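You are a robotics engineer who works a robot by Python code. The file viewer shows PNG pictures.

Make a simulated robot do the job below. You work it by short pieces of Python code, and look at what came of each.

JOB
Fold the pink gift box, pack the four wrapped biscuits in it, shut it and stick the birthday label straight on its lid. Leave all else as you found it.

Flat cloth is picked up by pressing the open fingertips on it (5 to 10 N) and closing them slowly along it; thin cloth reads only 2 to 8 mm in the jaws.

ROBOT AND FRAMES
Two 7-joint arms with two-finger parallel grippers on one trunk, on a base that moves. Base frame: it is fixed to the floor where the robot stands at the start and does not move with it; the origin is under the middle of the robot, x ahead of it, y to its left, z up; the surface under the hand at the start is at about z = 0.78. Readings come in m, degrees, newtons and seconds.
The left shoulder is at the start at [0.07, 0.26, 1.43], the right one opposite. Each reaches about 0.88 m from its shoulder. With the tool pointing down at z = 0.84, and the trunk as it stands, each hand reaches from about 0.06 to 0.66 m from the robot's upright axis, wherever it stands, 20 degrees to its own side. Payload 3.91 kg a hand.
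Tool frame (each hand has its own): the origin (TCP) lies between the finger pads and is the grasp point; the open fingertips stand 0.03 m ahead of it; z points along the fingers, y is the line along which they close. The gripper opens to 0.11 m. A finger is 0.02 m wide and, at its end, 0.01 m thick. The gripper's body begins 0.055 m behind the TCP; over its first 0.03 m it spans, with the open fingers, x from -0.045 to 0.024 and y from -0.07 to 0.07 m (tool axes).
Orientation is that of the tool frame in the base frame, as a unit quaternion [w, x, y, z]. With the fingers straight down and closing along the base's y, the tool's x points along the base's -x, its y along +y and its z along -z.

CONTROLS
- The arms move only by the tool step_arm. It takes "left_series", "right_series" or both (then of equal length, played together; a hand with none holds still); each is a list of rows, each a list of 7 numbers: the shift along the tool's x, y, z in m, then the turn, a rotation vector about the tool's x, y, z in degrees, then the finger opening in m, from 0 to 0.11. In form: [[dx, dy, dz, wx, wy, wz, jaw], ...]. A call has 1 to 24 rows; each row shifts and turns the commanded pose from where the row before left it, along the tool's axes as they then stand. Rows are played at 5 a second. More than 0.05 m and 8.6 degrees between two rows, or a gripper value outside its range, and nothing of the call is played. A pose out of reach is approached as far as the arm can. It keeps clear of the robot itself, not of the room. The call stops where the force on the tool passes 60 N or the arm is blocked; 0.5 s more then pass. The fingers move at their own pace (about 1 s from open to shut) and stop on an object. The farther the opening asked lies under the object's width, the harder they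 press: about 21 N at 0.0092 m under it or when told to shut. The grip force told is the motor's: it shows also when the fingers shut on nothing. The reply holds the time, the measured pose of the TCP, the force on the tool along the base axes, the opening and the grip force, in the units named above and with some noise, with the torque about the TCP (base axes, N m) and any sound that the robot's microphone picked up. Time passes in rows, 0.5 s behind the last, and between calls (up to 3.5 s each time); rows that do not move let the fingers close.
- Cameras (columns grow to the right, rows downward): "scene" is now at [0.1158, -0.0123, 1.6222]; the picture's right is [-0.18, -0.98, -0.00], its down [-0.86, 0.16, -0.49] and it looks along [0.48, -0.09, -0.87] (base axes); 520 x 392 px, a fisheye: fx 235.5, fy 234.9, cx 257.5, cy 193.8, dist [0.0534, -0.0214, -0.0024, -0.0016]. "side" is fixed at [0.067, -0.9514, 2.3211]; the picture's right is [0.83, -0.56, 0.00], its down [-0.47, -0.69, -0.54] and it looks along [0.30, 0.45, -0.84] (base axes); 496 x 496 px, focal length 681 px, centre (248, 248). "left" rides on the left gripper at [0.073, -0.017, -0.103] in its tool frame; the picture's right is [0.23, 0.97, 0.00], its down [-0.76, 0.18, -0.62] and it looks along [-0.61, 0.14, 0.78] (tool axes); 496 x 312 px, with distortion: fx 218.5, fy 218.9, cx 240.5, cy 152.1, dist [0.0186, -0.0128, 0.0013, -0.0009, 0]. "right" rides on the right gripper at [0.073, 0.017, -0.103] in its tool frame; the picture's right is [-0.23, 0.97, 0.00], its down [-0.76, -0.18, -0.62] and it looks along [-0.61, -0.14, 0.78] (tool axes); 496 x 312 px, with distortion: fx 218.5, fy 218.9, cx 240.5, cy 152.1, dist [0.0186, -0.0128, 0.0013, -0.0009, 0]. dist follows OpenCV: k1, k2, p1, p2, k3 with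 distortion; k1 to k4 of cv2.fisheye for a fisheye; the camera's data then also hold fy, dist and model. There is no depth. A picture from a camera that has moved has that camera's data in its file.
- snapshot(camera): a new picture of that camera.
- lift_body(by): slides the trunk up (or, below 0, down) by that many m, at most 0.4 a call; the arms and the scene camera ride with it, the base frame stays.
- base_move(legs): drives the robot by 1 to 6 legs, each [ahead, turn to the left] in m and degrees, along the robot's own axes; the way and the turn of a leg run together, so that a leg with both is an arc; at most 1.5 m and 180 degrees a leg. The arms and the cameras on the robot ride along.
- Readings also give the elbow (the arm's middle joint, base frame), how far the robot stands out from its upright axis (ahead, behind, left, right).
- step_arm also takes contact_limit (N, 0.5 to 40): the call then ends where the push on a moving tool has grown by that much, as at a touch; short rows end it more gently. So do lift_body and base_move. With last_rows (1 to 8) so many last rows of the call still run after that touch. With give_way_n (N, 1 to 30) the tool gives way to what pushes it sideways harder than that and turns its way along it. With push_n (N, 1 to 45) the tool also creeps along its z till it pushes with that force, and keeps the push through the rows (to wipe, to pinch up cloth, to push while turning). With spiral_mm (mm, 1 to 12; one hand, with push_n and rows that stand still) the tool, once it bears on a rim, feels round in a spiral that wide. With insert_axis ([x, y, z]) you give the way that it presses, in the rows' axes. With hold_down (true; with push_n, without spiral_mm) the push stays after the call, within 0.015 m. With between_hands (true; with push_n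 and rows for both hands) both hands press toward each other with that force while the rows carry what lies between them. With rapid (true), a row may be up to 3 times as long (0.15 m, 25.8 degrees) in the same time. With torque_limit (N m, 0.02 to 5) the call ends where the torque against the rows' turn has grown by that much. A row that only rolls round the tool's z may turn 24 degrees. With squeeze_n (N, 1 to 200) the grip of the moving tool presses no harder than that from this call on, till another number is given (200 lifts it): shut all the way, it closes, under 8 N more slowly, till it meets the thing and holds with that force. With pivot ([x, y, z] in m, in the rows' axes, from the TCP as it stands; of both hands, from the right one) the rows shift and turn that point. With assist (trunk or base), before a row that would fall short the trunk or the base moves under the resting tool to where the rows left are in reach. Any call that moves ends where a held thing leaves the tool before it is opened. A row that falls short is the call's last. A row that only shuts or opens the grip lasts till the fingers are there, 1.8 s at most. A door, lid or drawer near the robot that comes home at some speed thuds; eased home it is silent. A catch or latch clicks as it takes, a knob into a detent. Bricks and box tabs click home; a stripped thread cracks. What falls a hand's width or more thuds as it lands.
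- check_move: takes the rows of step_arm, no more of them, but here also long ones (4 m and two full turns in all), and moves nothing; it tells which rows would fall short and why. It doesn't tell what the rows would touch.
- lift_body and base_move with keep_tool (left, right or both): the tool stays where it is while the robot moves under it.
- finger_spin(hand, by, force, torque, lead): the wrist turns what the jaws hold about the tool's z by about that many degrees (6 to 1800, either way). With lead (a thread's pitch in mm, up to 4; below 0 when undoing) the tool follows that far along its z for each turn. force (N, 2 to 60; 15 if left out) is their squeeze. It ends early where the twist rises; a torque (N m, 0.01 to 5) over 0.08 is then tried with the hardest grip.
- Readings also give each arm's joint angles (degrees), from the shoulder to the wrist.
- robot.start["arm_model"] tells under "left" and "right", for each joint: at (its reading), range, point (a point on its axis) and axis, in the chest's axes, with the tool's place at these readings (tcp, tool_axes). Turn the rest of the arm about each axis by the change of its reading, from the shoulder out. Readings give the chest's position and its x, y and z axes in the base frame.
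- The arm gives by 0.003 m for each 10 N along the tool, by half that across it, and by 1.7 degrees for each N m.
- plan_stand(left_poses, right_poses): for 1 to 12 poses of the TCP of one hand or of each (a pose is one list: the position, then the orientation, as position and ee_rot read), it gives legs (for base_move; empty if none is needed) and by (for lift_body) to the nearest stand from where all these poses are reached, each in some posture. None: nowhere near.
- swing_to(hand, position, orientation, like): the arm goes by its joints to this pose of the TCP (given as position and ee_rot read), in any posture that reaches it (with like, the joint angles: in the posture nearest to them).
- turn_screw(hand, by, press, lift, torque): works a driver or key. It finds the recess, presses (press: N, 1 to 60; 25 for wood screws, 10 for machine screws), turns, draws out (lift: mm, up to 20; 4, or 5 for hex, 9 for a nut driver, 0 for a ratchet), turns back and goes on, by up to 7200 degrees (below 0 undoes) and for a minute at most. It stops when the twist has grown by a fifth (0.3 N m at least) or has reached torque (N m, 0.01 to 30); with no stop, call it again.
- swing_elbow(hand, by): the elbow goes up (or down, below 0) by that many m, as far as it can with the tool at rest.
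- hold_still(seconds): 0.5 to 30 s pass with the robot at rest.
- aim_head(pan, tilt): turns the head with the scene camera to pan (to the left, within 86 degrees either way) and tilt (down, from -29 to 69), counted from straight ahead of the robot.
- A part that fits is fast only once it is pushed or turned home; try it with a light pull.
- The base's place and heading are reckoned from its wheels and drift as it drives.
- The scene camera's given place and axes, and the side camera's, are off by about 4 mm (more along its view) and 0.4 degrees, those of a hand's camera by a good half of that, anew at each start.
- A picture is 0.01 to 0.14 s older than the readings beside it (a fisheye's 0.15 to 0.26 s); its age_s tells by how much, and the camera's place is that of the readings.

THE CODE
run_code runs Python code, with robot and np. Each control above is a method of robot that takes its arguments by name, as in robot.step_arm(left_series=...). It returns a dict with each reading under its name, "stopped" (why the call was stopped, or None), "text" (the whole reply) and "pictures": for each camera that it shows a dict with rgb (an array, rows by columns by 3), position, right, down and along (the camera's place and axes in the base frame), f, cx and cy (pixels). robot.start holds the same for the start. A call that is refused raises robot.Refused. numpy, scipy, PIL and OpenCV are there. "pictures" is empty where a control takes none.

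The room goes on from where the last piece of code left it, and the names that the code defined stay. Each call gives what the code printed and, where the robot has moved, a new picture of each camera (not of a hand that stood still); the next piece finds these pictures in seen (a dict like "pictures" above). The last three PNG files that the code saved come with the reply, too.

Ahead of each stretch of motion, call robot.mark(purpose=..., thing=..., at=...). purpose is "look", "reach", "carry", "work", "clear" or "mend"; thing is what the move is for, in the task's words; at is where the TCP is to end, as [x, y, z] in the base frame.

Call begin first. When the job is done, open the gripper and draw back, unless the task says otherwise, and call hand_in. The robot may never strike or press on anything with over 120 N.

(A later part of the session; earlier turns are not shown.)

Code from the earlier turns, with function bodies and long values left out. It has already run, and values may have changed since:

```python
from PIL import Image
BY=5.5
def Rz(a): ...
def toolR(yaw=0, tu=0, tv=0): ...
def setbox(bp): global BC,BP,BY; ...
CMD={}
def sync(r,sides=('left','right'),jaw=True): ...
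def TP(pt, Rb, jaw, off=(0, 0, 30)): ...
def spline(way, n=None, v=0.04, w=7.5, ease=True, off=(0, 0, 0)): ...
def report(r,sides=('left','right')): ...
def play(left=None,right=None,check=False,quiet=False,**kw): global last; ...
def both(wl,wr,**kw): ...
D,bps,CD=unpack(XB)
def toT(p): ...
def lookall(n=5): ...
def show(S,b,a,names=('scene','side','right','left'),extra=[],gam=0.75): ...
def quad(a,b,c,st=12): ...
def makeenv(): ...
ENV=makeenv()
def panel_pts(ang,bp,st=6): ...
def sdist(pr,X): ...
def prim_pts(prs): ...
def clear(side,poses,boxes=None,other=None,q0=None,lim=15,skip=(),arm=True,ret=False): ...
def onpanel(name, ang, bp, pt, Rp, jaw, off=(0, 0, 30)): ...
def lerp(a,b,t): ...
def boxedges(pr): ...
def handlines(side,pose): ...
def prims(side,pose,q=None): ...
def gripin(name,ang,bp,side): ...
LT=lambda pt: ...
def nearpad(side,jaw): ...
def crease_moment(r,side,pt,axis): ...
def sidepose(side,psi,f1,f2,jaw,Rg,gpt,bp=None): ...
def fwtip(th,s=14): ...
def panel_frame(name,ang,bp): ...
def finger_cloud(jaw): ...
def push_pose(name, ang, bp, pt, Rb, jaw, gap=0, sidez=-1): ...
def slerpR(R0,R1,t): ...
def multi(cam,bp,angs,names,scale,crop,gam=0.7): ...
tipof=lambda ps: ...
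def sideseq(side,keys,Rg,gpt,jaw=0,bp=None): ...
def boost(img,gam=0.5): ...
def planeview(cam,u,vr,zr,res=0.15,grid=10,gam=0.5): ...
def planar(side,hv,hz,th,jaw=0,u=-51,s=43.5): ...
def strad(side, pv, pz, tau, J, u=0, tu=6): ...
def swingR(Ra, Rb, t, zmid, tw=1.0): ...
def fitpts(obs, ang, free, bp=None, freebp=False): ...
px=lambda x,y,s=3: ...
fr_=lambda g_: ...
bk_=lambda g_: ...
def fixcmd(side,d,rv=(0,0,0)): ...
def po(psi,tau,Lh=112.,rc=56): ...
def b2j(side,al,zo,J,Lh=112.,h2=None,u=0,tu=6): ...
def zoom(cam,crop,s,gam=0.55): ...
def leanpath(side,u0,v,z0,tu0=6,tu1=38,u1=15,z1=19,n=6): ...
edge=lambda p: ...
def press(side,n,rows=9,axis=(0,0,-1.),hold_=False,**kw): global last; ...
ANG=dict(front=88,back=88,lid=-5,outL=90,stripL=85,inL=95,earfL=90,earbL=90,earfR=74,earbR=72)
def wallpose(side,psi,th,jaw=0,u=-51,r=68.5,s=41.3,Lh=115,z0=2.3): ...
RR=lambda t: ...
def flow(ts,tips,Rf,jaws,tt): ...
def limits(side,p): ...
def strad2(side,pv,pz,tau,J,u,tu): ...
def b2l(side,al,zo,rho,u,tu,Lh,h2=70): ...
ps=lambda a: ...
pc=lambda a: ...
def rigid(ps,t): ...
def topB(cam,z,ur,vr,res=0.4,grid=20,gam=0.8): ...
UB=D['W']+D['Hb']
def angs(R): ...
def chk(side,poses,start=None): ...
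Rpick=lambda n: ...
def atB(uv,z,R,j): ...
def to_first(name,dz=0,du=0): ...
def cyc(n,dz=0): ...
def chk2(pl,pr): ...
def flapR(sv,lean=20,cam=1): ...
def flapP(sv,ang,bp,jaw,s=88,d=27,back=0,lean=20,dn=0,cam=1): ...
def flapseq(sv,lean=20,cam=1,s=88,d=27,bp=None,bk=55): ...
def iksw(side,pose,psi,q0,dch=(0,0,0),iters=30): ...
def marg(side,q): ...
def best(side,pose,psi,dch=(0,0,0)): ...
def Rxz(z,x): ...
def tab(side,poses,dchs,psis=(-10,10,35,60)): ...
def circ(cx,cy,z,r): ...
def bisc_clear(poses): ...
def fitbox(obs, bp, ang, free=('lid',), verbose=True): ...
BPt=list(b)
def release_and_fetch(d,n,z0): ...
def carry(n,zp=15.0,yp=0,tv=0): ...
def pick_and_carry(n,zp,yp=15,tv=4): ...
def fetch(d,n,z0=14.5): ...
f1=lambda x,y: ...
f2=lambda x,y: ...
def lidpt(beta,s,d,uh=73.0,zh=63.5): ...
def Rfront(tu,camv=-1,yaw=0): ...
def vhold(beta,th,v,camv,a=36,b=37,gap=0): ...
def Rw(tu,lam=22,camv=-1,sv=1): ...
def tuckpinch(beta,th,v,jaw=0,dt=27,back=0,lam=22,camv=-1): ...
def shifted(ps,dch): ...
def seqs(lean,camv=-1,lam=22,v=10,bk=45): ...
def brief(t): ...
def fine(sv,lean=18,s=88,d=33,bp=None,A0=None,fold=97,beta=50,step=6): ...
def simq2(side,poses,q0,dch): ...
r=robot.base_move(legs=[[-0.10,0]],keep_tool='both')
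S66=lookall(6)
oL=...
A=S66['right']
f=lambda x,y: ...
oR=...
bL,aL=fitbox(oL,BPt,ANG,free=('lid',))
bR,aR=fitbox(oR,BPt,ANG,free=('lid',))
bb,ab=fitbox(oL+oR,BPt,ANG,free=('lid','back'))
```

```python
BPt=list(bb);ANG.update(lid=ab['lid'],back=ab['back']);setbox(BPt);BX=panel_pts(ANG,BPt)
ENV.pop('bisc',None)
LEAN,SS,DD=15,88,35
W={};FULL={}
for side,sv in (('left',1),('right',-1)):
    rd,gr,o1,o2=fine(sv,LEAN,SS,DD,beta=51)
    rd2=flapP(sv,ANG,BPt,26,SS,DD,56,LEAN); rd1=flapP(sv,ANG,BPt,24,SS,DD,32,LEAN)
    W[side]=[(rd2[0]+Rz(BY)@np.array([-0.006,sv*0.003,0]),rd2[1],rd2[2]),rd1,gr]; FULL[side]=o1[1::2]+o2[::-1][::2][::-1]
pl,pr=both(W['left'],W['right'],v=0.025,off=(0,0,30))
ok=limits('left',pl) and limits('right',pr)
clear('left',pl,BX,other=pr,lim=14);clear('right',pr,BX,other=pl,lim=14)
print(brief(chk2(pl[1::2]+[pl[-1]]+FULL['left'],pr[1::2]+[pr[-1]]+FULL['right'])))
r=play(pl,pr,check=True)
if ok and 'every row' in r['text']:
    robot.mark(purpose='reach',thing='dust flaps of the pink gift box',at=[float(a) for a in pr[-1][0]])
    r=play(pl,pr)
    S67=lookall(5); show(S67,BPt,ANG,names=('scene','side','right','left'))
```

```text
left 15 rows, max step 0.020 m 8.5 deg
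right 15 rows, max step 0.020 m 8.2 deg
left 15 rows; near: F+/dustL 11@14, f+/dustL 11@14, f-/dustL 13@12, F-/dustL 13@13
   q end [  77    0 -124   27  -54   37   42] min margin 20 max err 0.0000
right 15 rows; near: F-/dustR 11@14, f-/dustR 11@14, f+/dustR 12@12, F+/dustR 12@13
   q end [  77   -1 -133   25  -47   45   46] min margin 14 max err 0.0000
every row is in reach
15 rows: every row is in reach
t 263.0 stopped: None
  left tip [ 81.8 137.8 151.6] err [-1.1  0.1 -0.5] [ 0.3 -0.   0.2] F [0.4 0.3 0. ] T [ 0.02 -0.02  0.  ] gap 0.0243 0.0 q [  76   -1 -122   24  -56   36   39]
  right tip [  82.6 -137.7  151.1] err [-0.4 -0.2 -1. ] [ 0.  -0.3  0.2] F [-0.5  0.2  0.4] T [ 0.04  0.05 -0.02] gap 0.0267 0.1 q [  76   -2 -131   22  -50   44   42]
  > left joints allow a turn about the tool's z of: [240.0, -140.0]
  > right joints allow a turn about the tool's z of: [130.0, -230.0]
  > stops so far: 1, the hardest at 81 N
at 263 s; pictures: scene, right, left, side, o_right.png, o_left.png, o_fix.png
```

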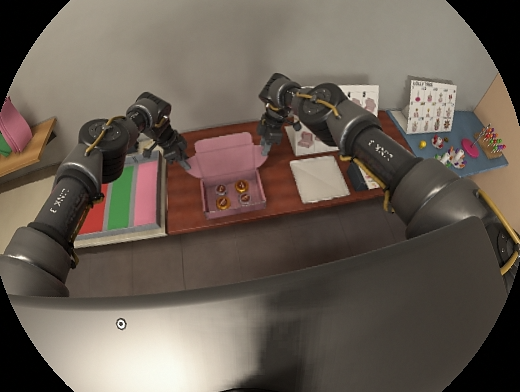

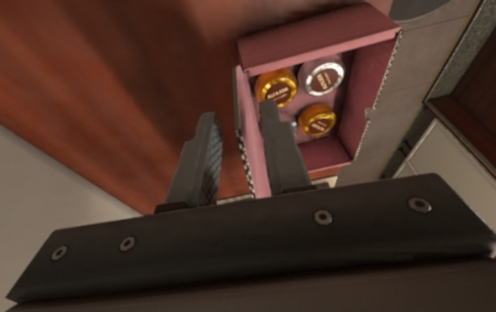

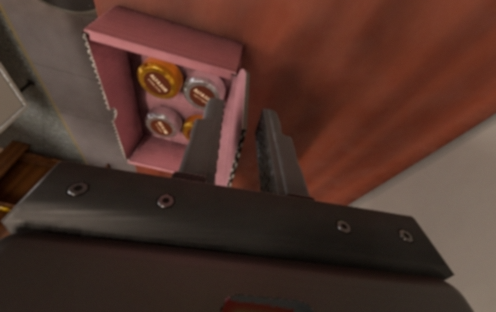

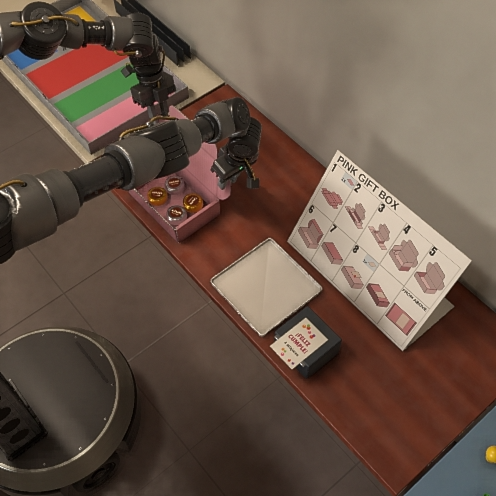

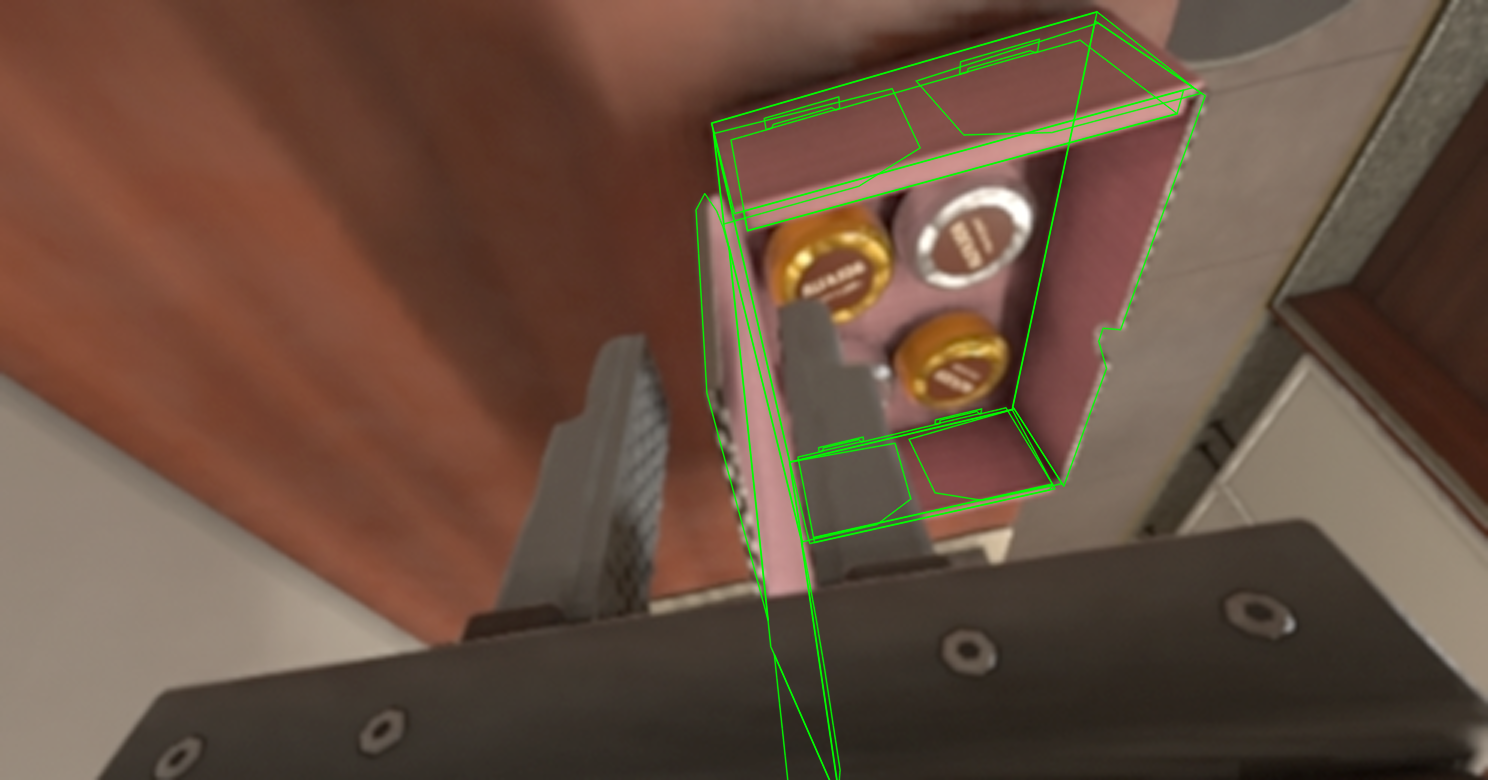

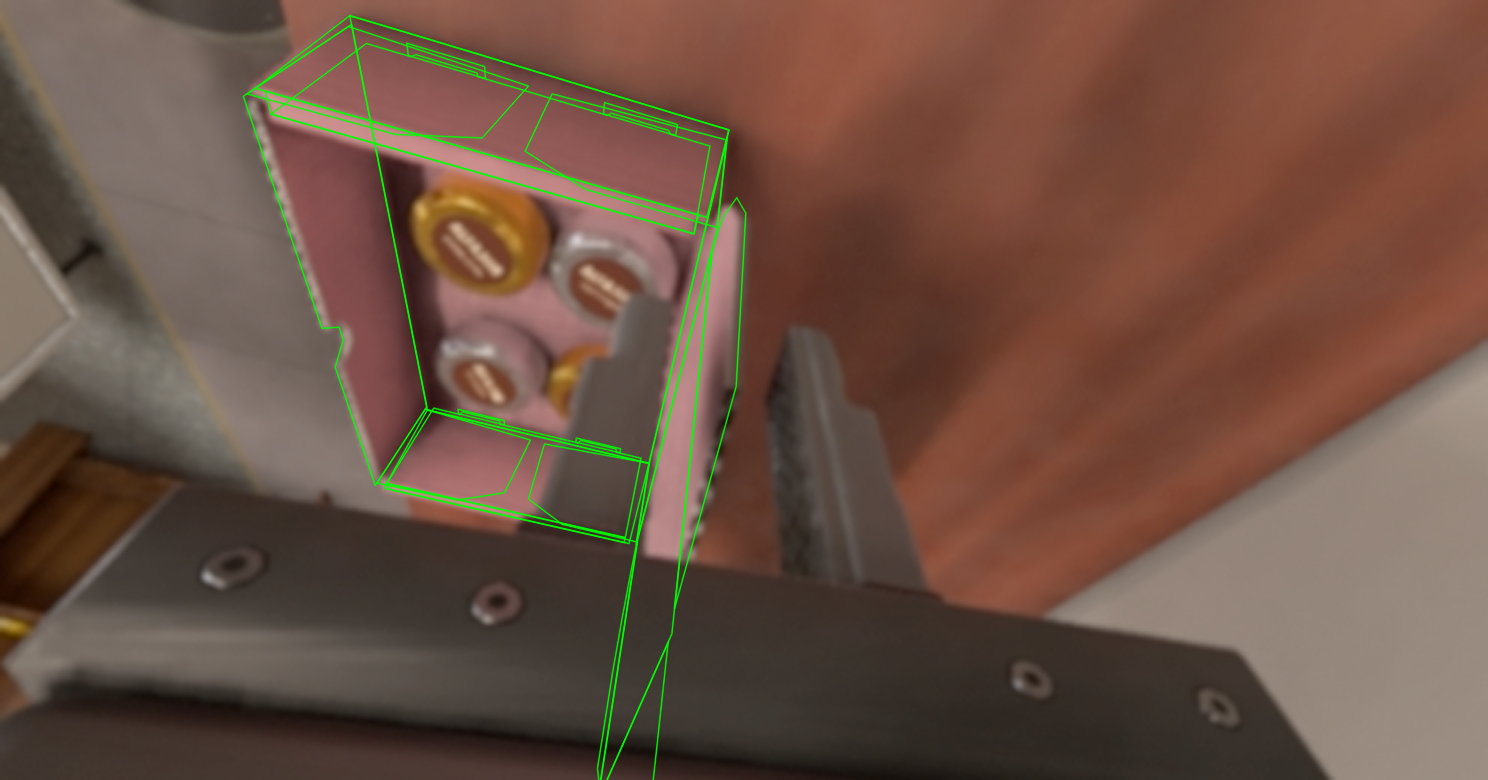

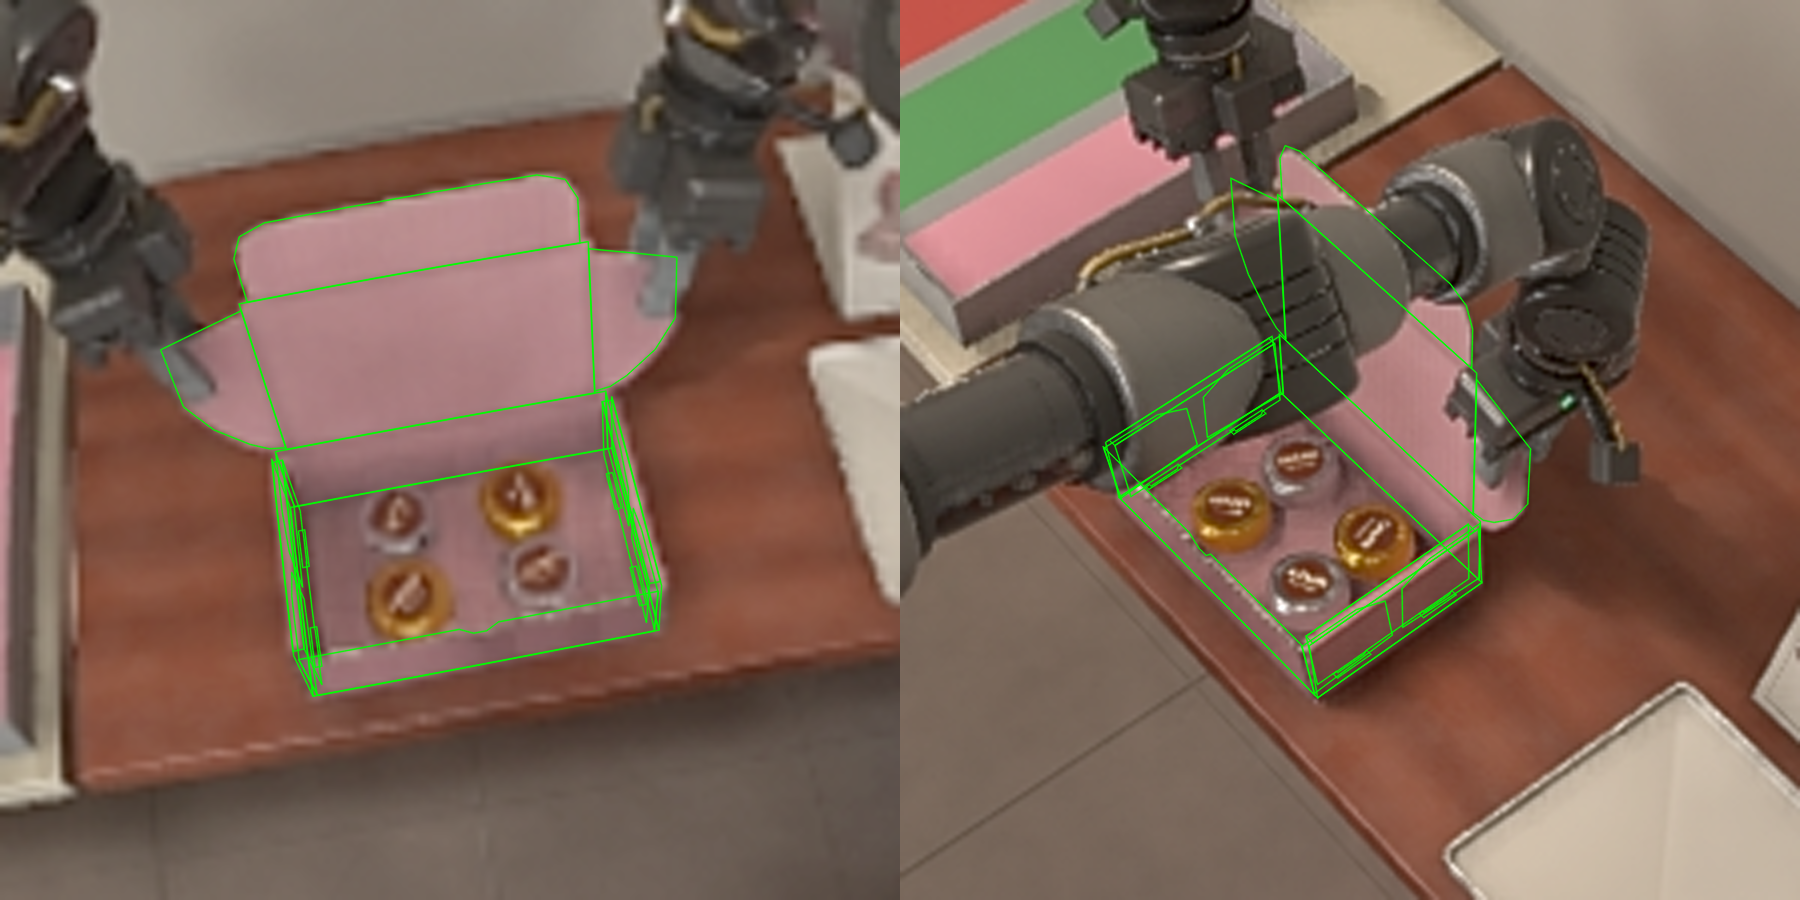

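```python
def fl_pose(sv,fold,beta=None,jaw=0,back=0,A0=None,bp=None):
    A0=A0 or ANG; k='dustL' if sv>0 else 'dustR'; A={**A0,k:fold}
    if beta is not None:
        b0=A0['back']+A0['lid']-90; bk=min(90.5,A0['back']+(beta-b0)*0.6); A.update(back=bk,lid=beta+90-bk)
    return flapP(sv,A,bp or BPt,jaw,SS,DD,back,LEAN)
shl=[(CMD['left'][0],CMD['left'][1],0.0)]; shr=[(CMD['right'][0],CMD['right'][1],0.0)]
fa=np.r_[2,6,np.linspace(12,90,13),95,97]
pl=[fl_pose(1,a) for a in fa]; pr=[fl_pose(-1,a) for a in fa]
ok=limits('left',shl+pl) and limits('right',shr+pr)
for s,sv,p,o in (('left',1,pl,pr),('right',-1,pr,pl)):
    clear(s,p,lambda i:{k:v for k,v in panel_pts({**ANG,'dustL':fa[i],'dustR':fa[i]},BPt).items() if not k.startswith('dust')},other=o,lim=14,arm=False)
r=play(shl+pl,shr+pr,check=True)
if ok and 'every row' in r['text']:
    robot.mark(purpose='work',thing='dust flaps of the pink gift box',at=[float(a) for a in pr[-1][0]])
    r=play(shl,shr,squeeze_n=21)
    if min(r['left_finger_gap'],r['right_finger_gap'])>0.0008 and max(r['left_finger_gap'],r['right_finger_gap'])<0.005:
        r=play(pl,pr)
        A1={**ANG,'dustL':97,'dustR':97}; S68=lookall(5); show(S68,BPt,A1,names=('scene','side','right','left'))
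```

```text
left 18 rows, max step 0.005 m 6.5 deg
right 18 rows, max step 0.005 m 6.5 deg
left 17 rows; near: body/tuck 11@16
right 17 rows; near: body/tuck 11@16
18 rows: every row is in reach
t 263.7 stopped: None
  left tip [ 81.8 137.9 151.4] err [-1.1  0.1 -0.6] [ 0.4 -0.   0.2] F [-0.7 -0.   0.8] T [ 0.04  0.   -0.02] gap 0.0023 21.2 q [  76   -1 -123   24  -56   37   39]
  right tip [  82.9 -137.5  152.6] err [-0.  -0.1  0.5] [ 0.2 -0.3  0. ] F [ 0.7  0.3 -0.1] T [ 0.02  0.07 -0.05] gap 0.0026 21.5 q [  76   -2 -131   22  -50   44   42]
  > left joints allow a turn about the tool's z of: [240.0, -140.0]
  > right joints allow a turn about the tool's z of: [130.0, -230.0]
  > stops so far: 1, the hardest at 81 N
t 267.4 stopped: None
  left tip [ 47.6  97.1 154.6] err [-0.5 -1.2 -0.1] [0.2 0.2 0. ] F [-0.5 -1.5  0.3] T [-0.08  0.03 -0.18] gap 0.0023 21.1 q [ 67   6 -81  55 -74 -31 141]
  right tip [ 48.7 -98.5 154.3] err [ 0.7 -0.4 -0.4] [0.1 0.2 0.4] F [ 0.5 -0.2  0.9] T [0.1  0.02 0.11] gap 0.0026 21.2 q [ 68   6 -84  55 -73 -28 138]
  > left joints allow a turn about the tool's z of: [350.0, -200.0]
  > right joints allow a turn about the tool's z of: [200.0, -350.0]
  > stops so far: 1, the hardest at 81 N
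at 267 s; pictures: scene, right, left, side, o_right.png, o_left.png, o_fix.png
```

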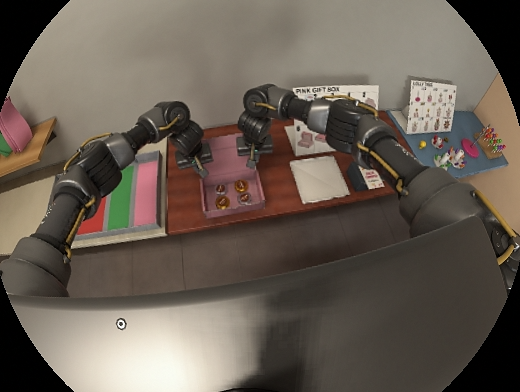

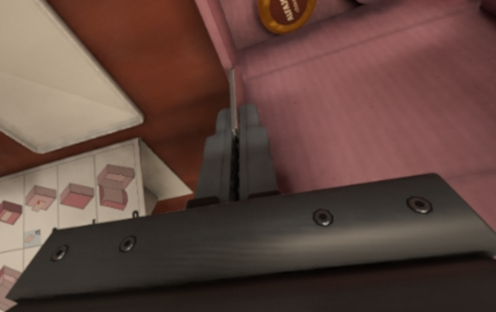

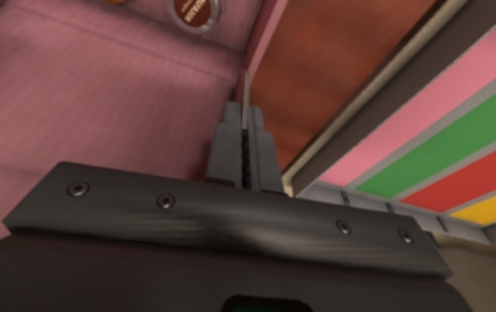

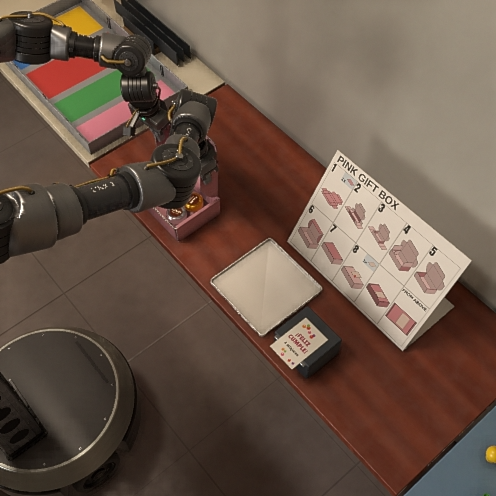

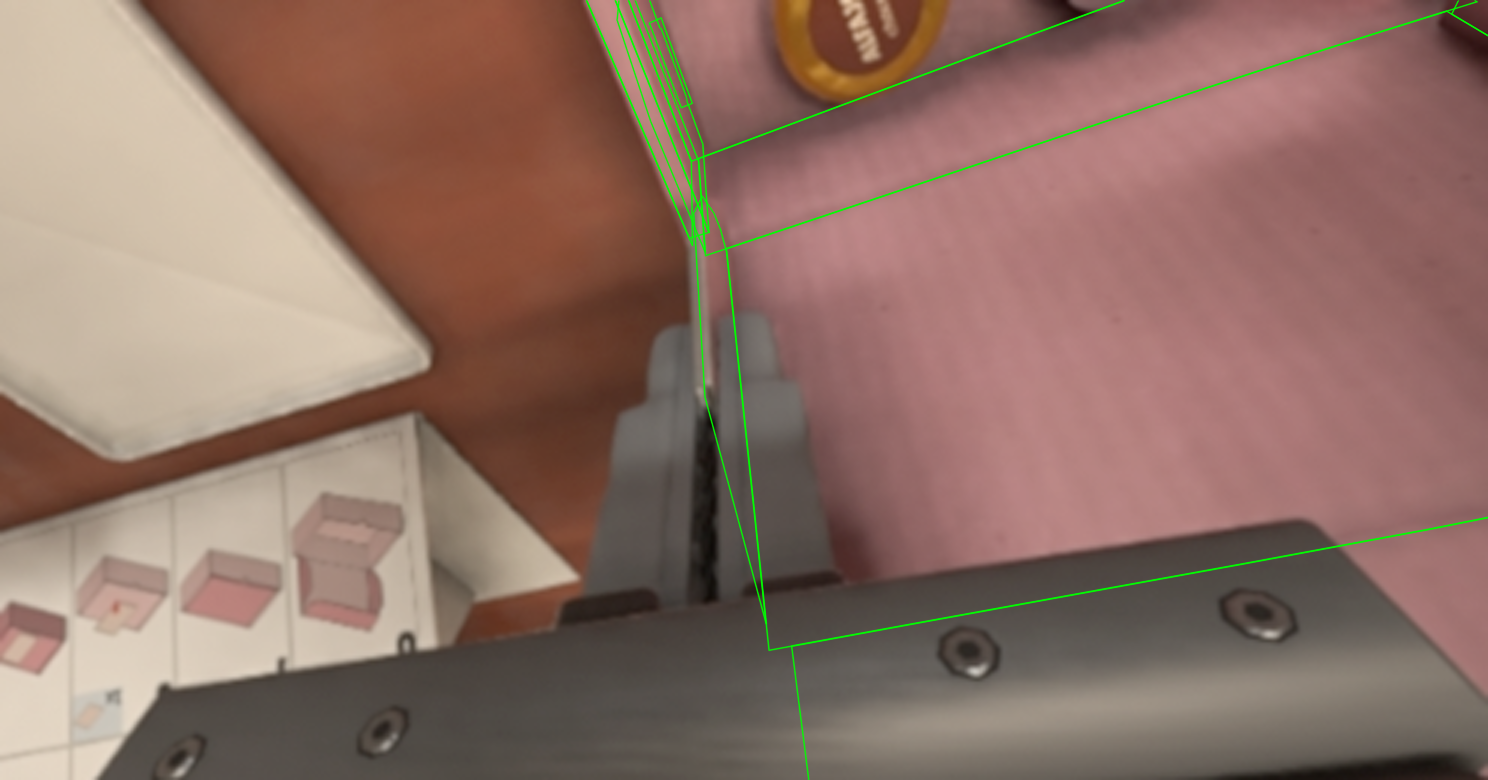

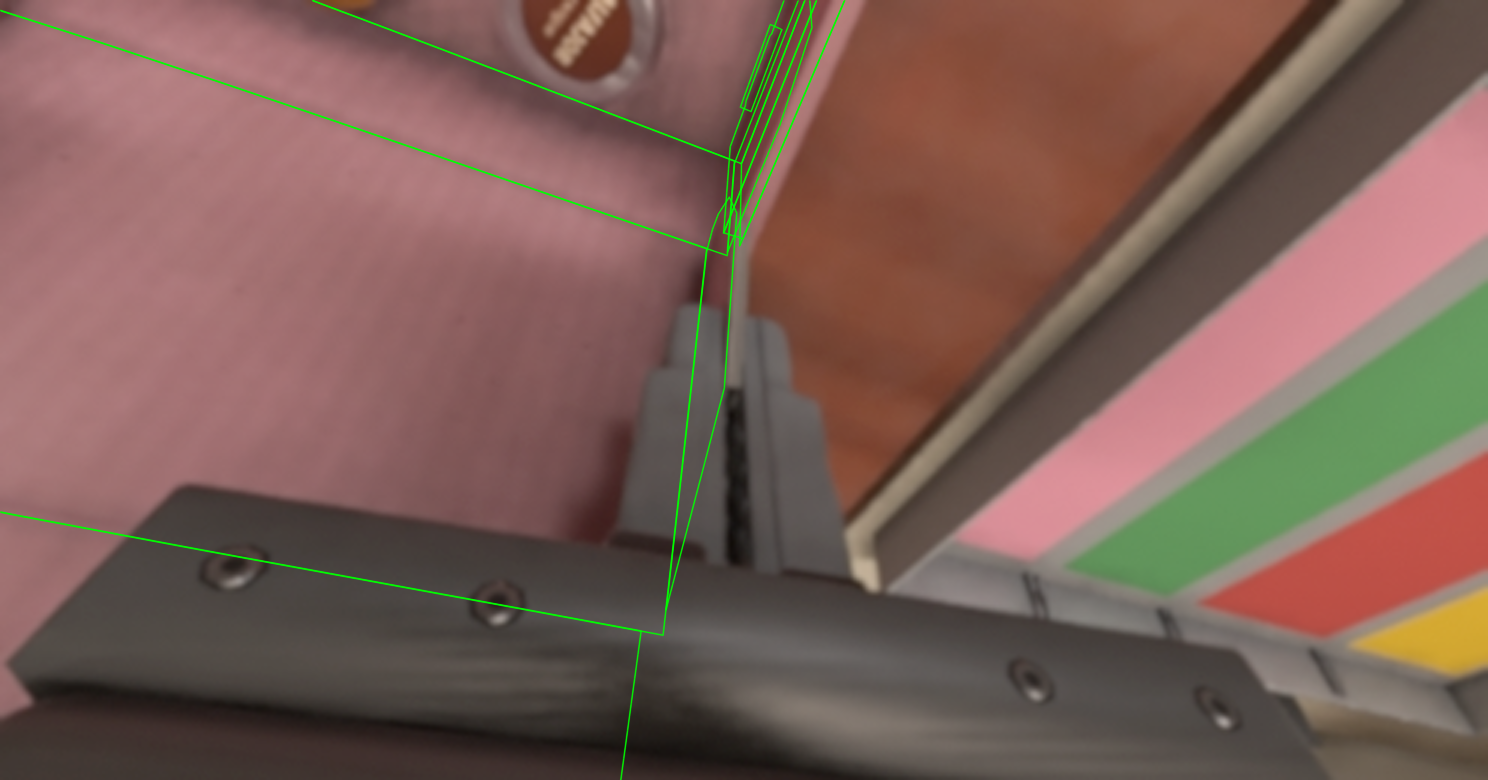

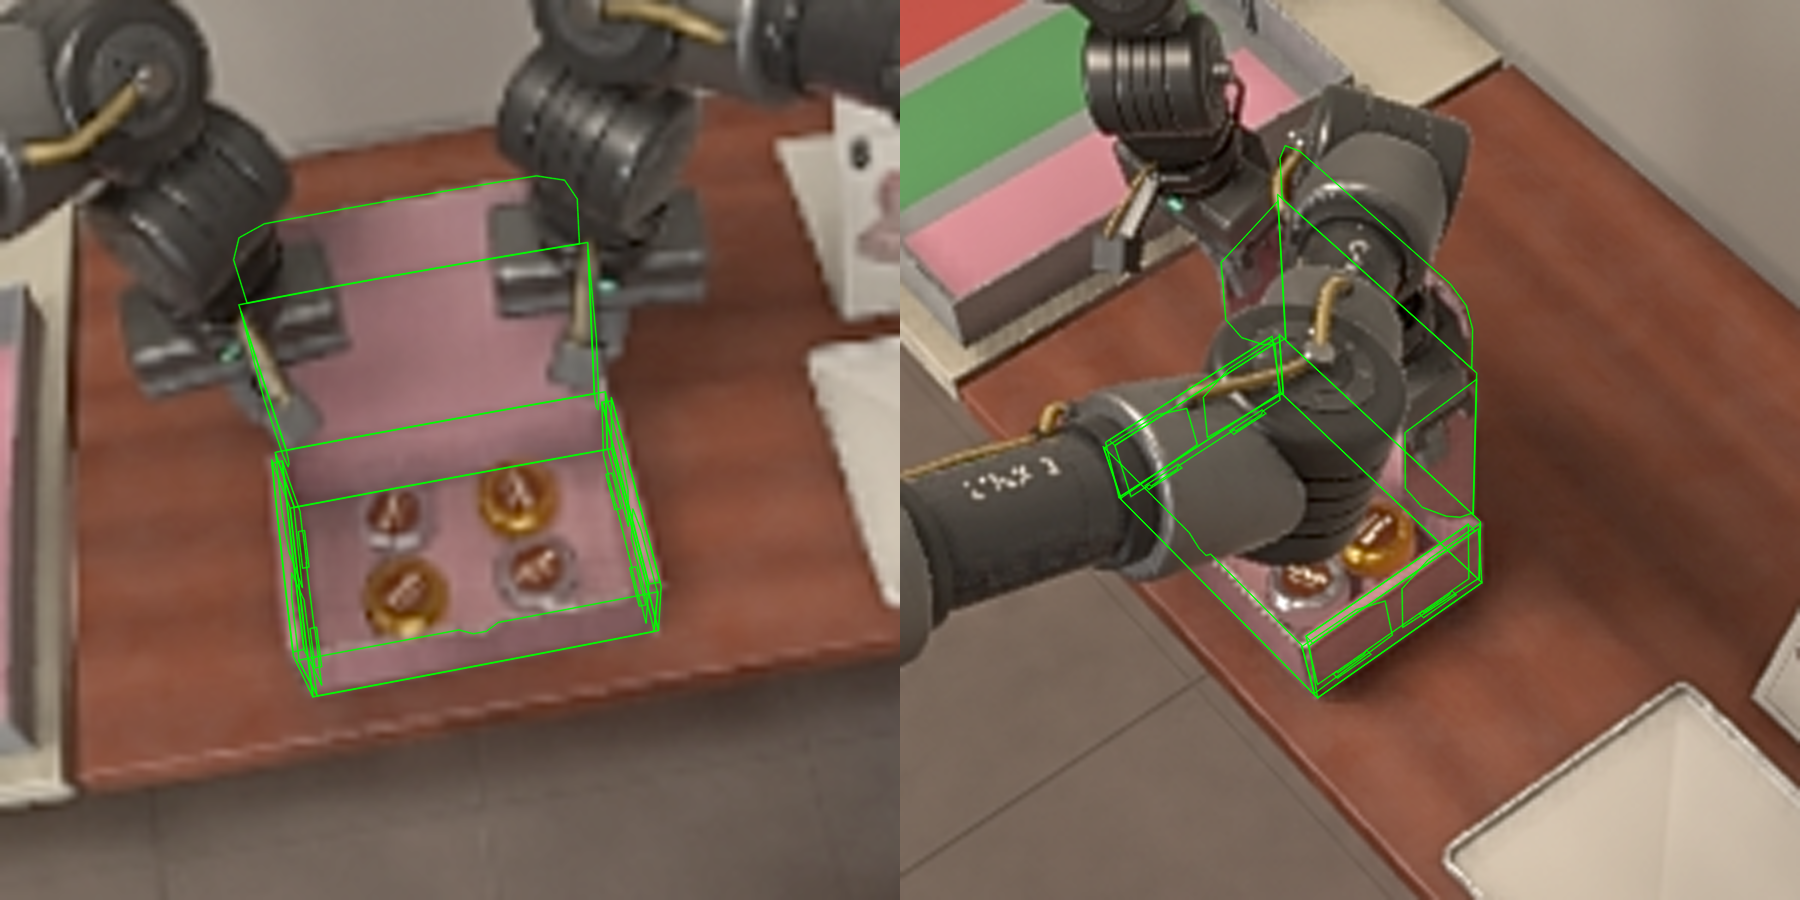

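```python
bs=np.r_[-3,-0.5,np.linspace(3.5,47,12),50,51]
pl=[fl_pose(1,97,b) for b in bs]; pr=[fl_pose(-1,97,b) for b in bs]
ok=limits('left',pl) and limits('right',pr)
r=play(pl,pr,check=True)
if ok and 'every row' in r['text']:
    robot.mark(purpose='work',thing='lid of the pink gift box',at=[float(a) for a in pr[-1][0]])
    r=play(pl,pr,contact_limit=14)
    A2={**ANG,'dustL':97,'dustR':97,'back':90.5,'lid':50.5}; S69=lookall(5); show(S69,BPt,A2,names=('scene','side','right','left'))
```

```text
left 16 rows, max step 0.011 m 4.0 deg
right 16 rows, max step 0.011 m 4.0 deg
16 rows: every row is in reach
t 275.5 stopped: None
  left tip [-16.9  97.6  91.4] err [ 1.9 -0.6 -1.5] [ 0.1 -0.  -0.2] F [ 0.5 -1.6 -2.5] T [ 0.09 -0.33 -0.06] gap 0.0023 20.8 q [  64    1 -146   83   -2  -86  155]
  right tip [-16.7 -98.5  93.8] err [ 2.1 -0.3  0.9] [-0.1 -0.1  0.2] F [1.6 0.3 3.3] T [-0.05  0.42  0.15] gap 0.0026 21.7 q [  45   12 -128   75   68  -65   71]
  > left joints allow a turn about the tool's z of: [360.0, -30.0]
  > right joints allow a turn about the tool's z of: [170.0, -270.0]
  > stops so far: 1, the hardest at 81 N
at 276 s; pictures: scene, right, left, side, o_right.png, o_left.png, o_fix.png
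```

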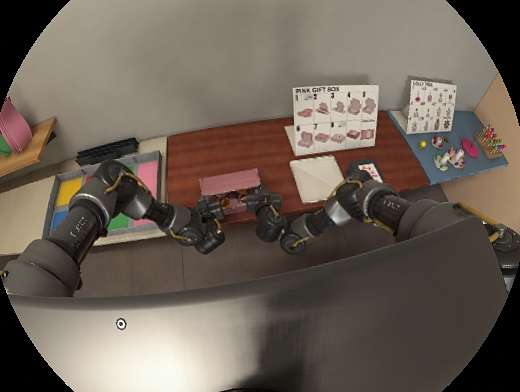

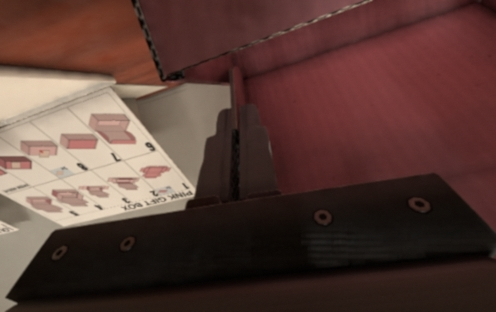

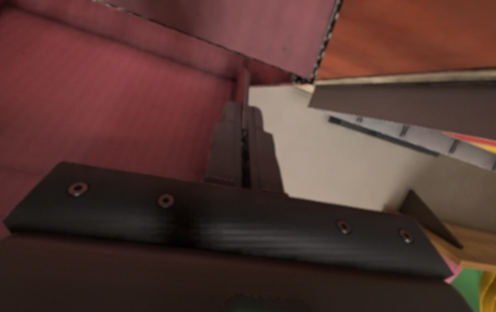

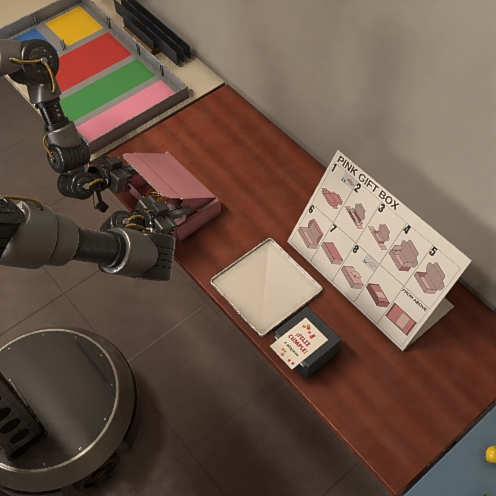

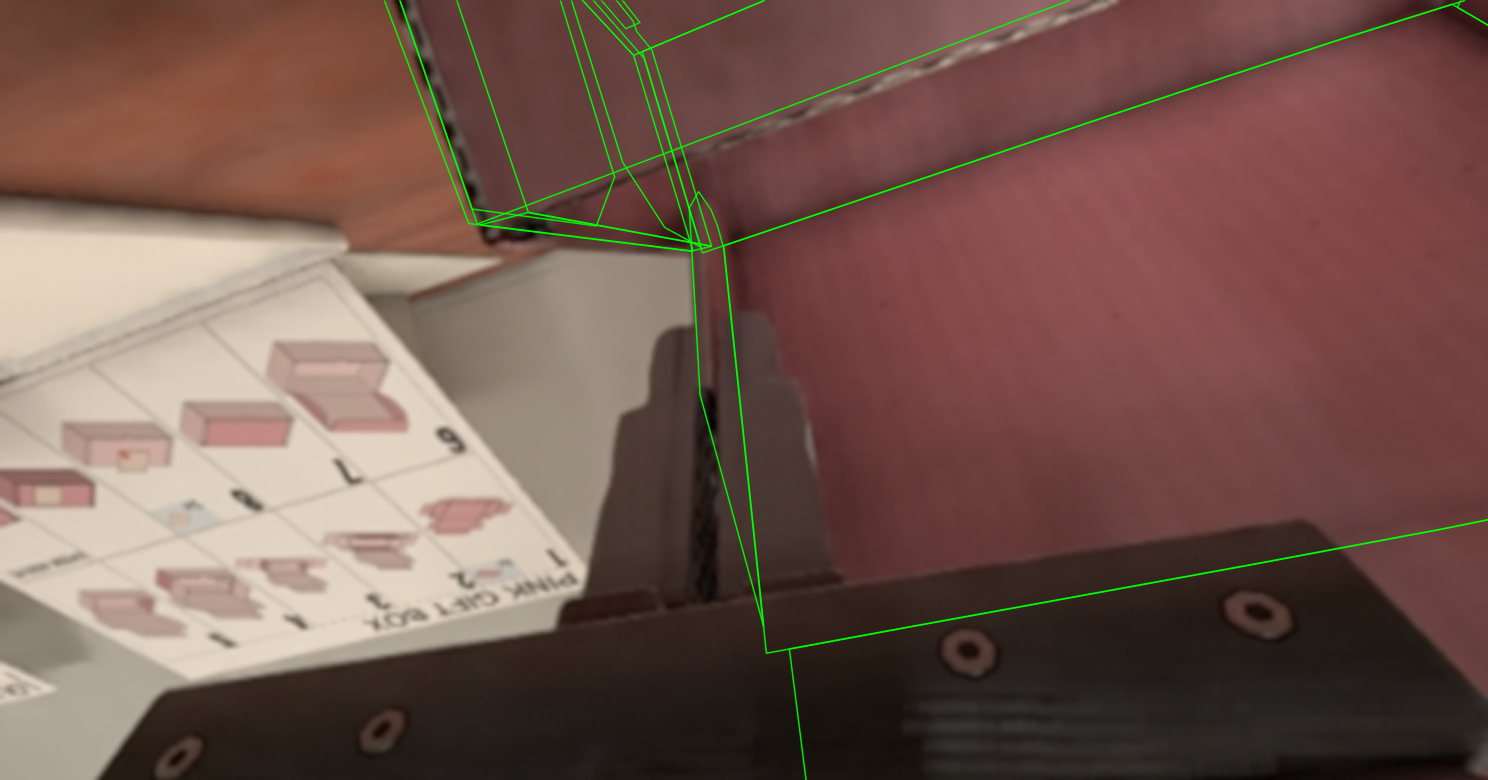

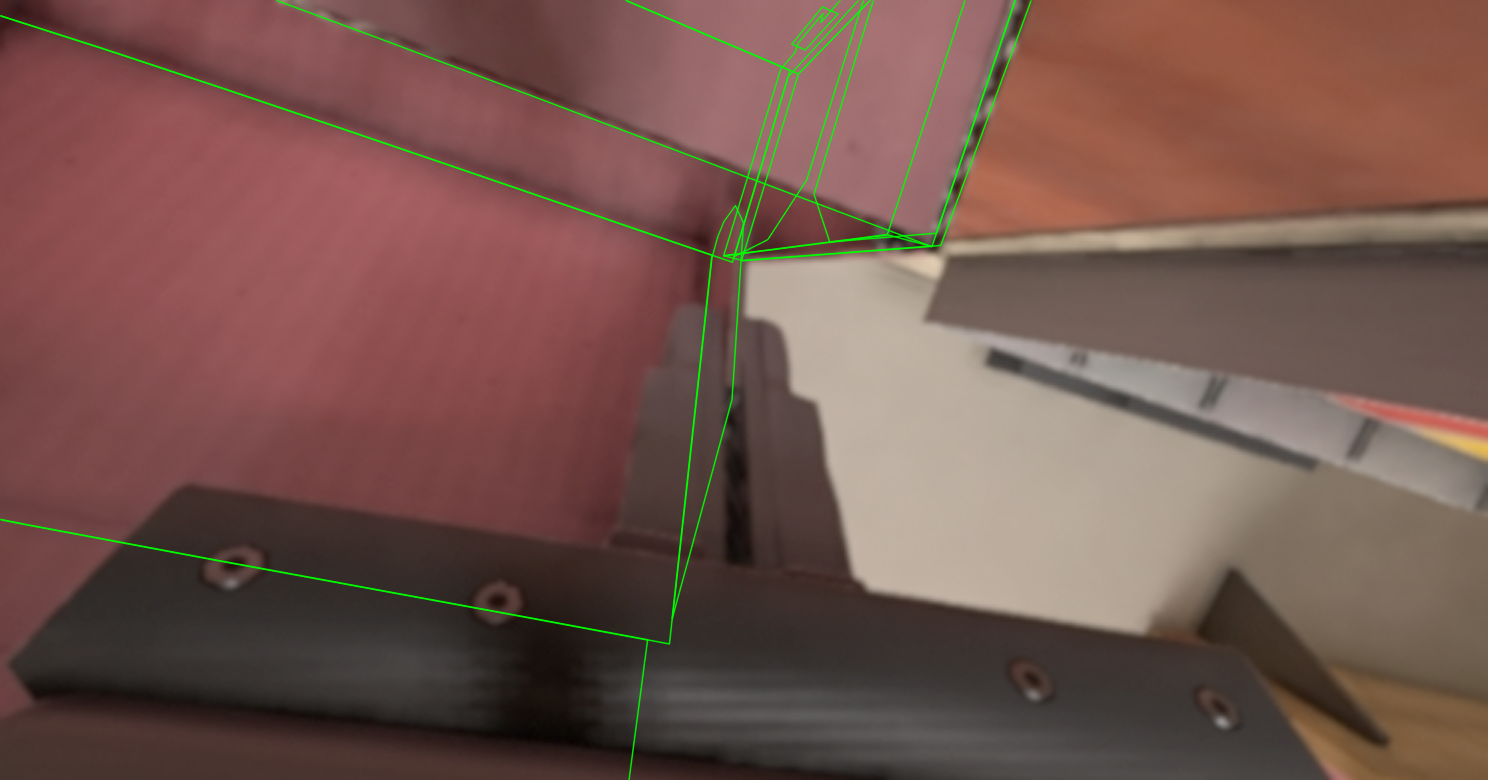

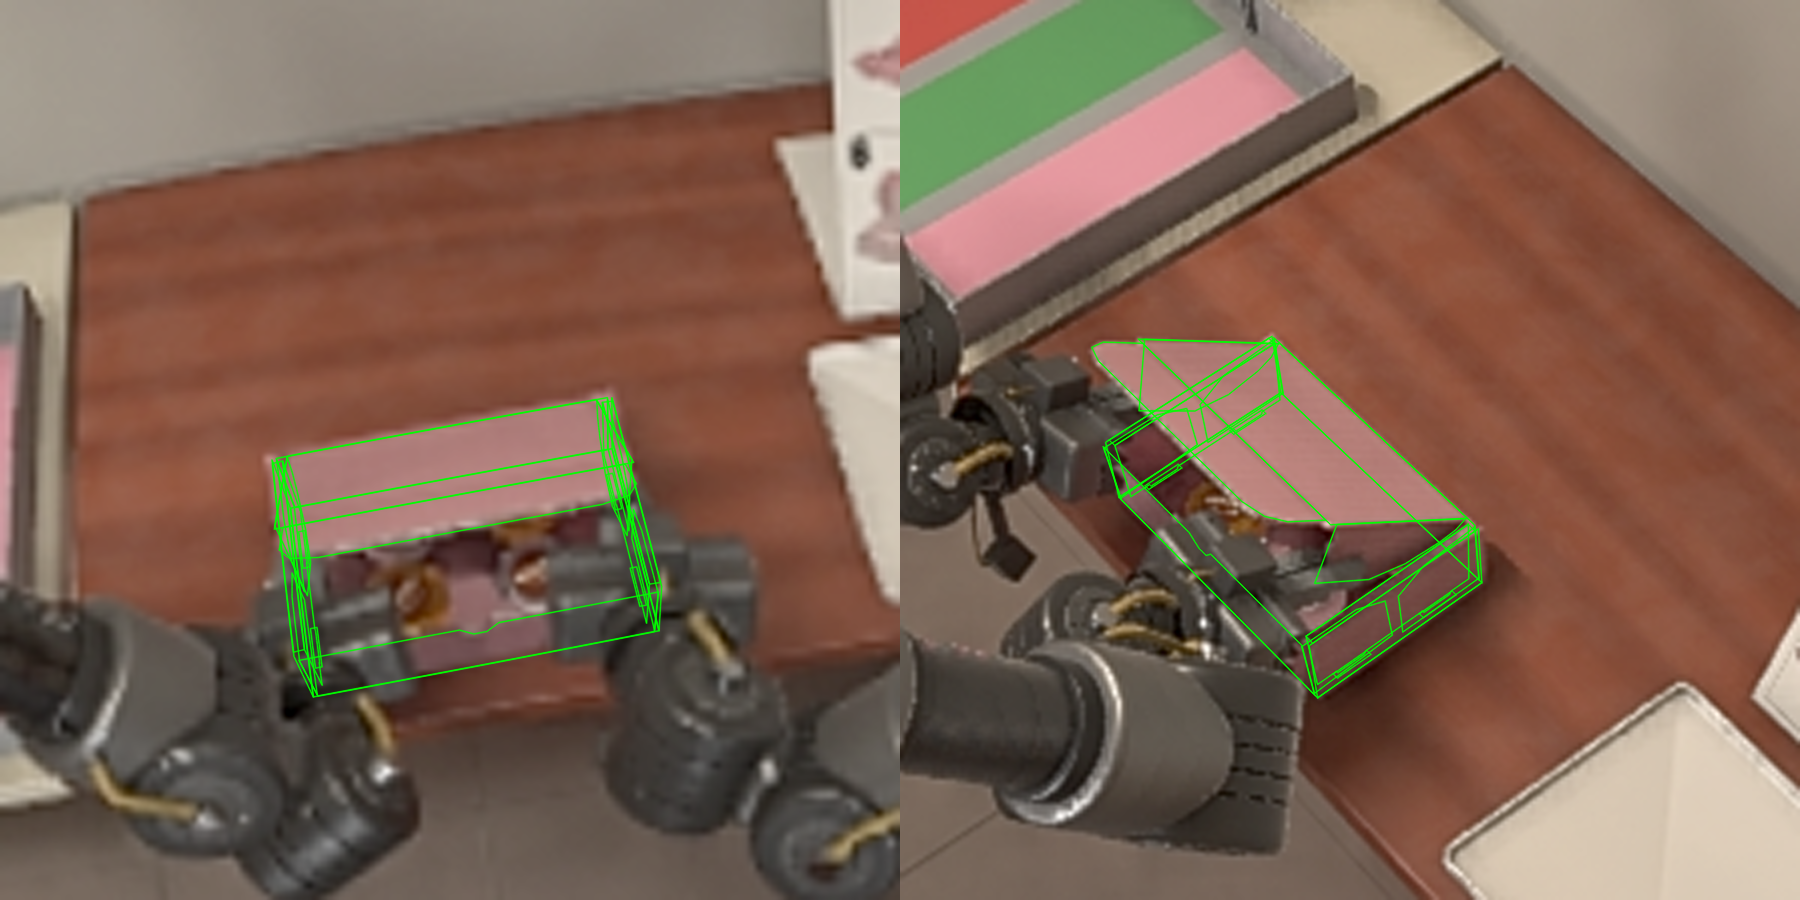

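```python
def angB(beta,th=0,fl=91.5,bk=89): return {**ANG,'back':bk,'lid':beta+90-bk,'dustL':fl,'dustR':fl,'tuck':th}
BXa={k+'a':v for k,v in panel_pts(angB(51),BPt).items()}; BXb={k+'b':v for k,v in panel_pts(angB(43),BPt).items() if k in('lid','tuck','dustL','dustR')}
BX2={**BXa,**BXb}
Rh=Rz(18)@toolR(0,52,0); JH=64; OFFH=(10,JH/2+5,30)
def holdP(u=-25,v=-110.5,z=65,jaw=JH): return TP((u,v,z),Rh,jaw,off=OFFH)
Rl=Rz(-BY)@CMD['left'][1]; Rr=Rz(-BY)@CMD['right'][1]; tl=tipof(CMD['left']); tr=tipof(CMD['right'])
opL=(CMD['left'][0],CMD['left'][1],0.018); opR=(CMD['right'][0],CMD['right'][1],0.018)
wr=[opR,TP(tr-22*Rr[:,2],Rr,18),TP(tr-46*Rr[:,2]+[0,-5,0],Rr,22),TP(tr-44*Rr[:,2]+[0,-38,-6],slerpR(Rr,Rh,0.6),46),holdP(-30,-113,80),holdP(z=68.5)]
VP=-5
rdT=tuckpinch(46,0,VP,30,back=58); Rt=Rz(-BY)@rdT[1]
wl=[opL,TP(tl-22*Rl[:,2],Rl,18),TP(tl-50*Rl[:,2]+[0,0,0],slerpR(Rl,Rt,0.04),20),TP((-98,80,135),slerpR(Rl,Rt,0.35),24),TP((-104,45,185),slerpR(Rl,Rt,0.72),28),rdT]
pl=spline(wl,v=0.03,off=(0,0,30)); pr=spline(wr,len(pl)-3,off=(0,0,30))
pl=[opL]+pl; pr=[opR]+pr
ok=limits('left',pl) and limits('right',pr)
clear('left',pl,BX2,other=pr,lim=14,arm=False);clear('right',pr,BX2,other=pl,lim=14,arm=False)
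r=play(pl,pr,check=True)
for p,q in zip(pl,pr+[pr[-1]]*3): print(np.round(tipof(p)),np.round(tipof(q)),round(q[2]*1000))
more=[tuckpinch(46,0,VP,0),tuckpinch(45,26,VP,0),tuckpinch(44,52,VP,0),tuckpinch(44,35,VP,25,back=45),TP((-50,VP,185),Rw(35),47),TP((-50,VP,125),Rw(35),47),TP((-43,VP,85),Rw(33),47),TP((-60,VP,62),Rw(14),70)]
print(brief(chk2(pl[1::2]+[pl[-1]]+more,pr[1::2]+[pr[-1]])))
```

```text
left 16 rows, max step 0.027 m 8.3 deg
right 13 rows, max step 0.021 m 4.9 deg
left 16 rows; near: F+/dustLa 3@0, f+/dustLa 3@1, f+/dustLb 4@0, F+/dustLb 5@0, f-/tucka 8@9, body/tucka 12@0, F-/dustLb 12@0, f-/dustLb 12@0, f-/dustLa 12@0, F-/dustLa 13@0
right 13 rows; near: F+/dustRb 0@12, F+/dustRa 0@11, f+/dustRb 0@12, f+/dustRa 1@12, f-/dustRa 3@1, F-/dustRa 3@0, f+/stripRa 4@12, f-/dustRb 4@1, F-/dustRb 5@1, f+/inRa 5@12, f+/outRa 6@12, f+/earfRa 9@12, body/tucka 11@11
16 rows: every row is in reach
[-19.  98.  93.] [-19. -98.  93.] 18
[-31.  98.  98.] [-27. -98.  97.] 18
[-56.  97. 109.] [-43. -98. 104.] 18
[-73.  95. 118.] [ -61. -102.  112.] 22
[-85.  91. 123.] [ -61. -109.  111.] 26
[-93.  86. 128.] [ -62. -118.  110.] 32
[-98.  81. 134.] [ -61. -127.  108.] 38
[-99.  74. 143.] [ -60. -133.  106.] 43
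[-101.   66.  154.] [ -54. -137.  103.] 50
[-102.   58.  167.] [ -36. -142.   98.] 58
[-103.   50.  179.] [ -17. -146.   91.] 63
[-104.   42.  189.] [ -10. -145.   83.] 64
[-100.   34.  198.] [  -8. -144.   76.] 64
[-93.  25. 207.] [  -8. -144.   76.] 64
[-87.  19. 213.] [  -8. -144.   76.] 64
[-85.  17. 216.] [  -8. -144.   76.] 64
every row is in reach
at 276 s; pictures: scene, side
```

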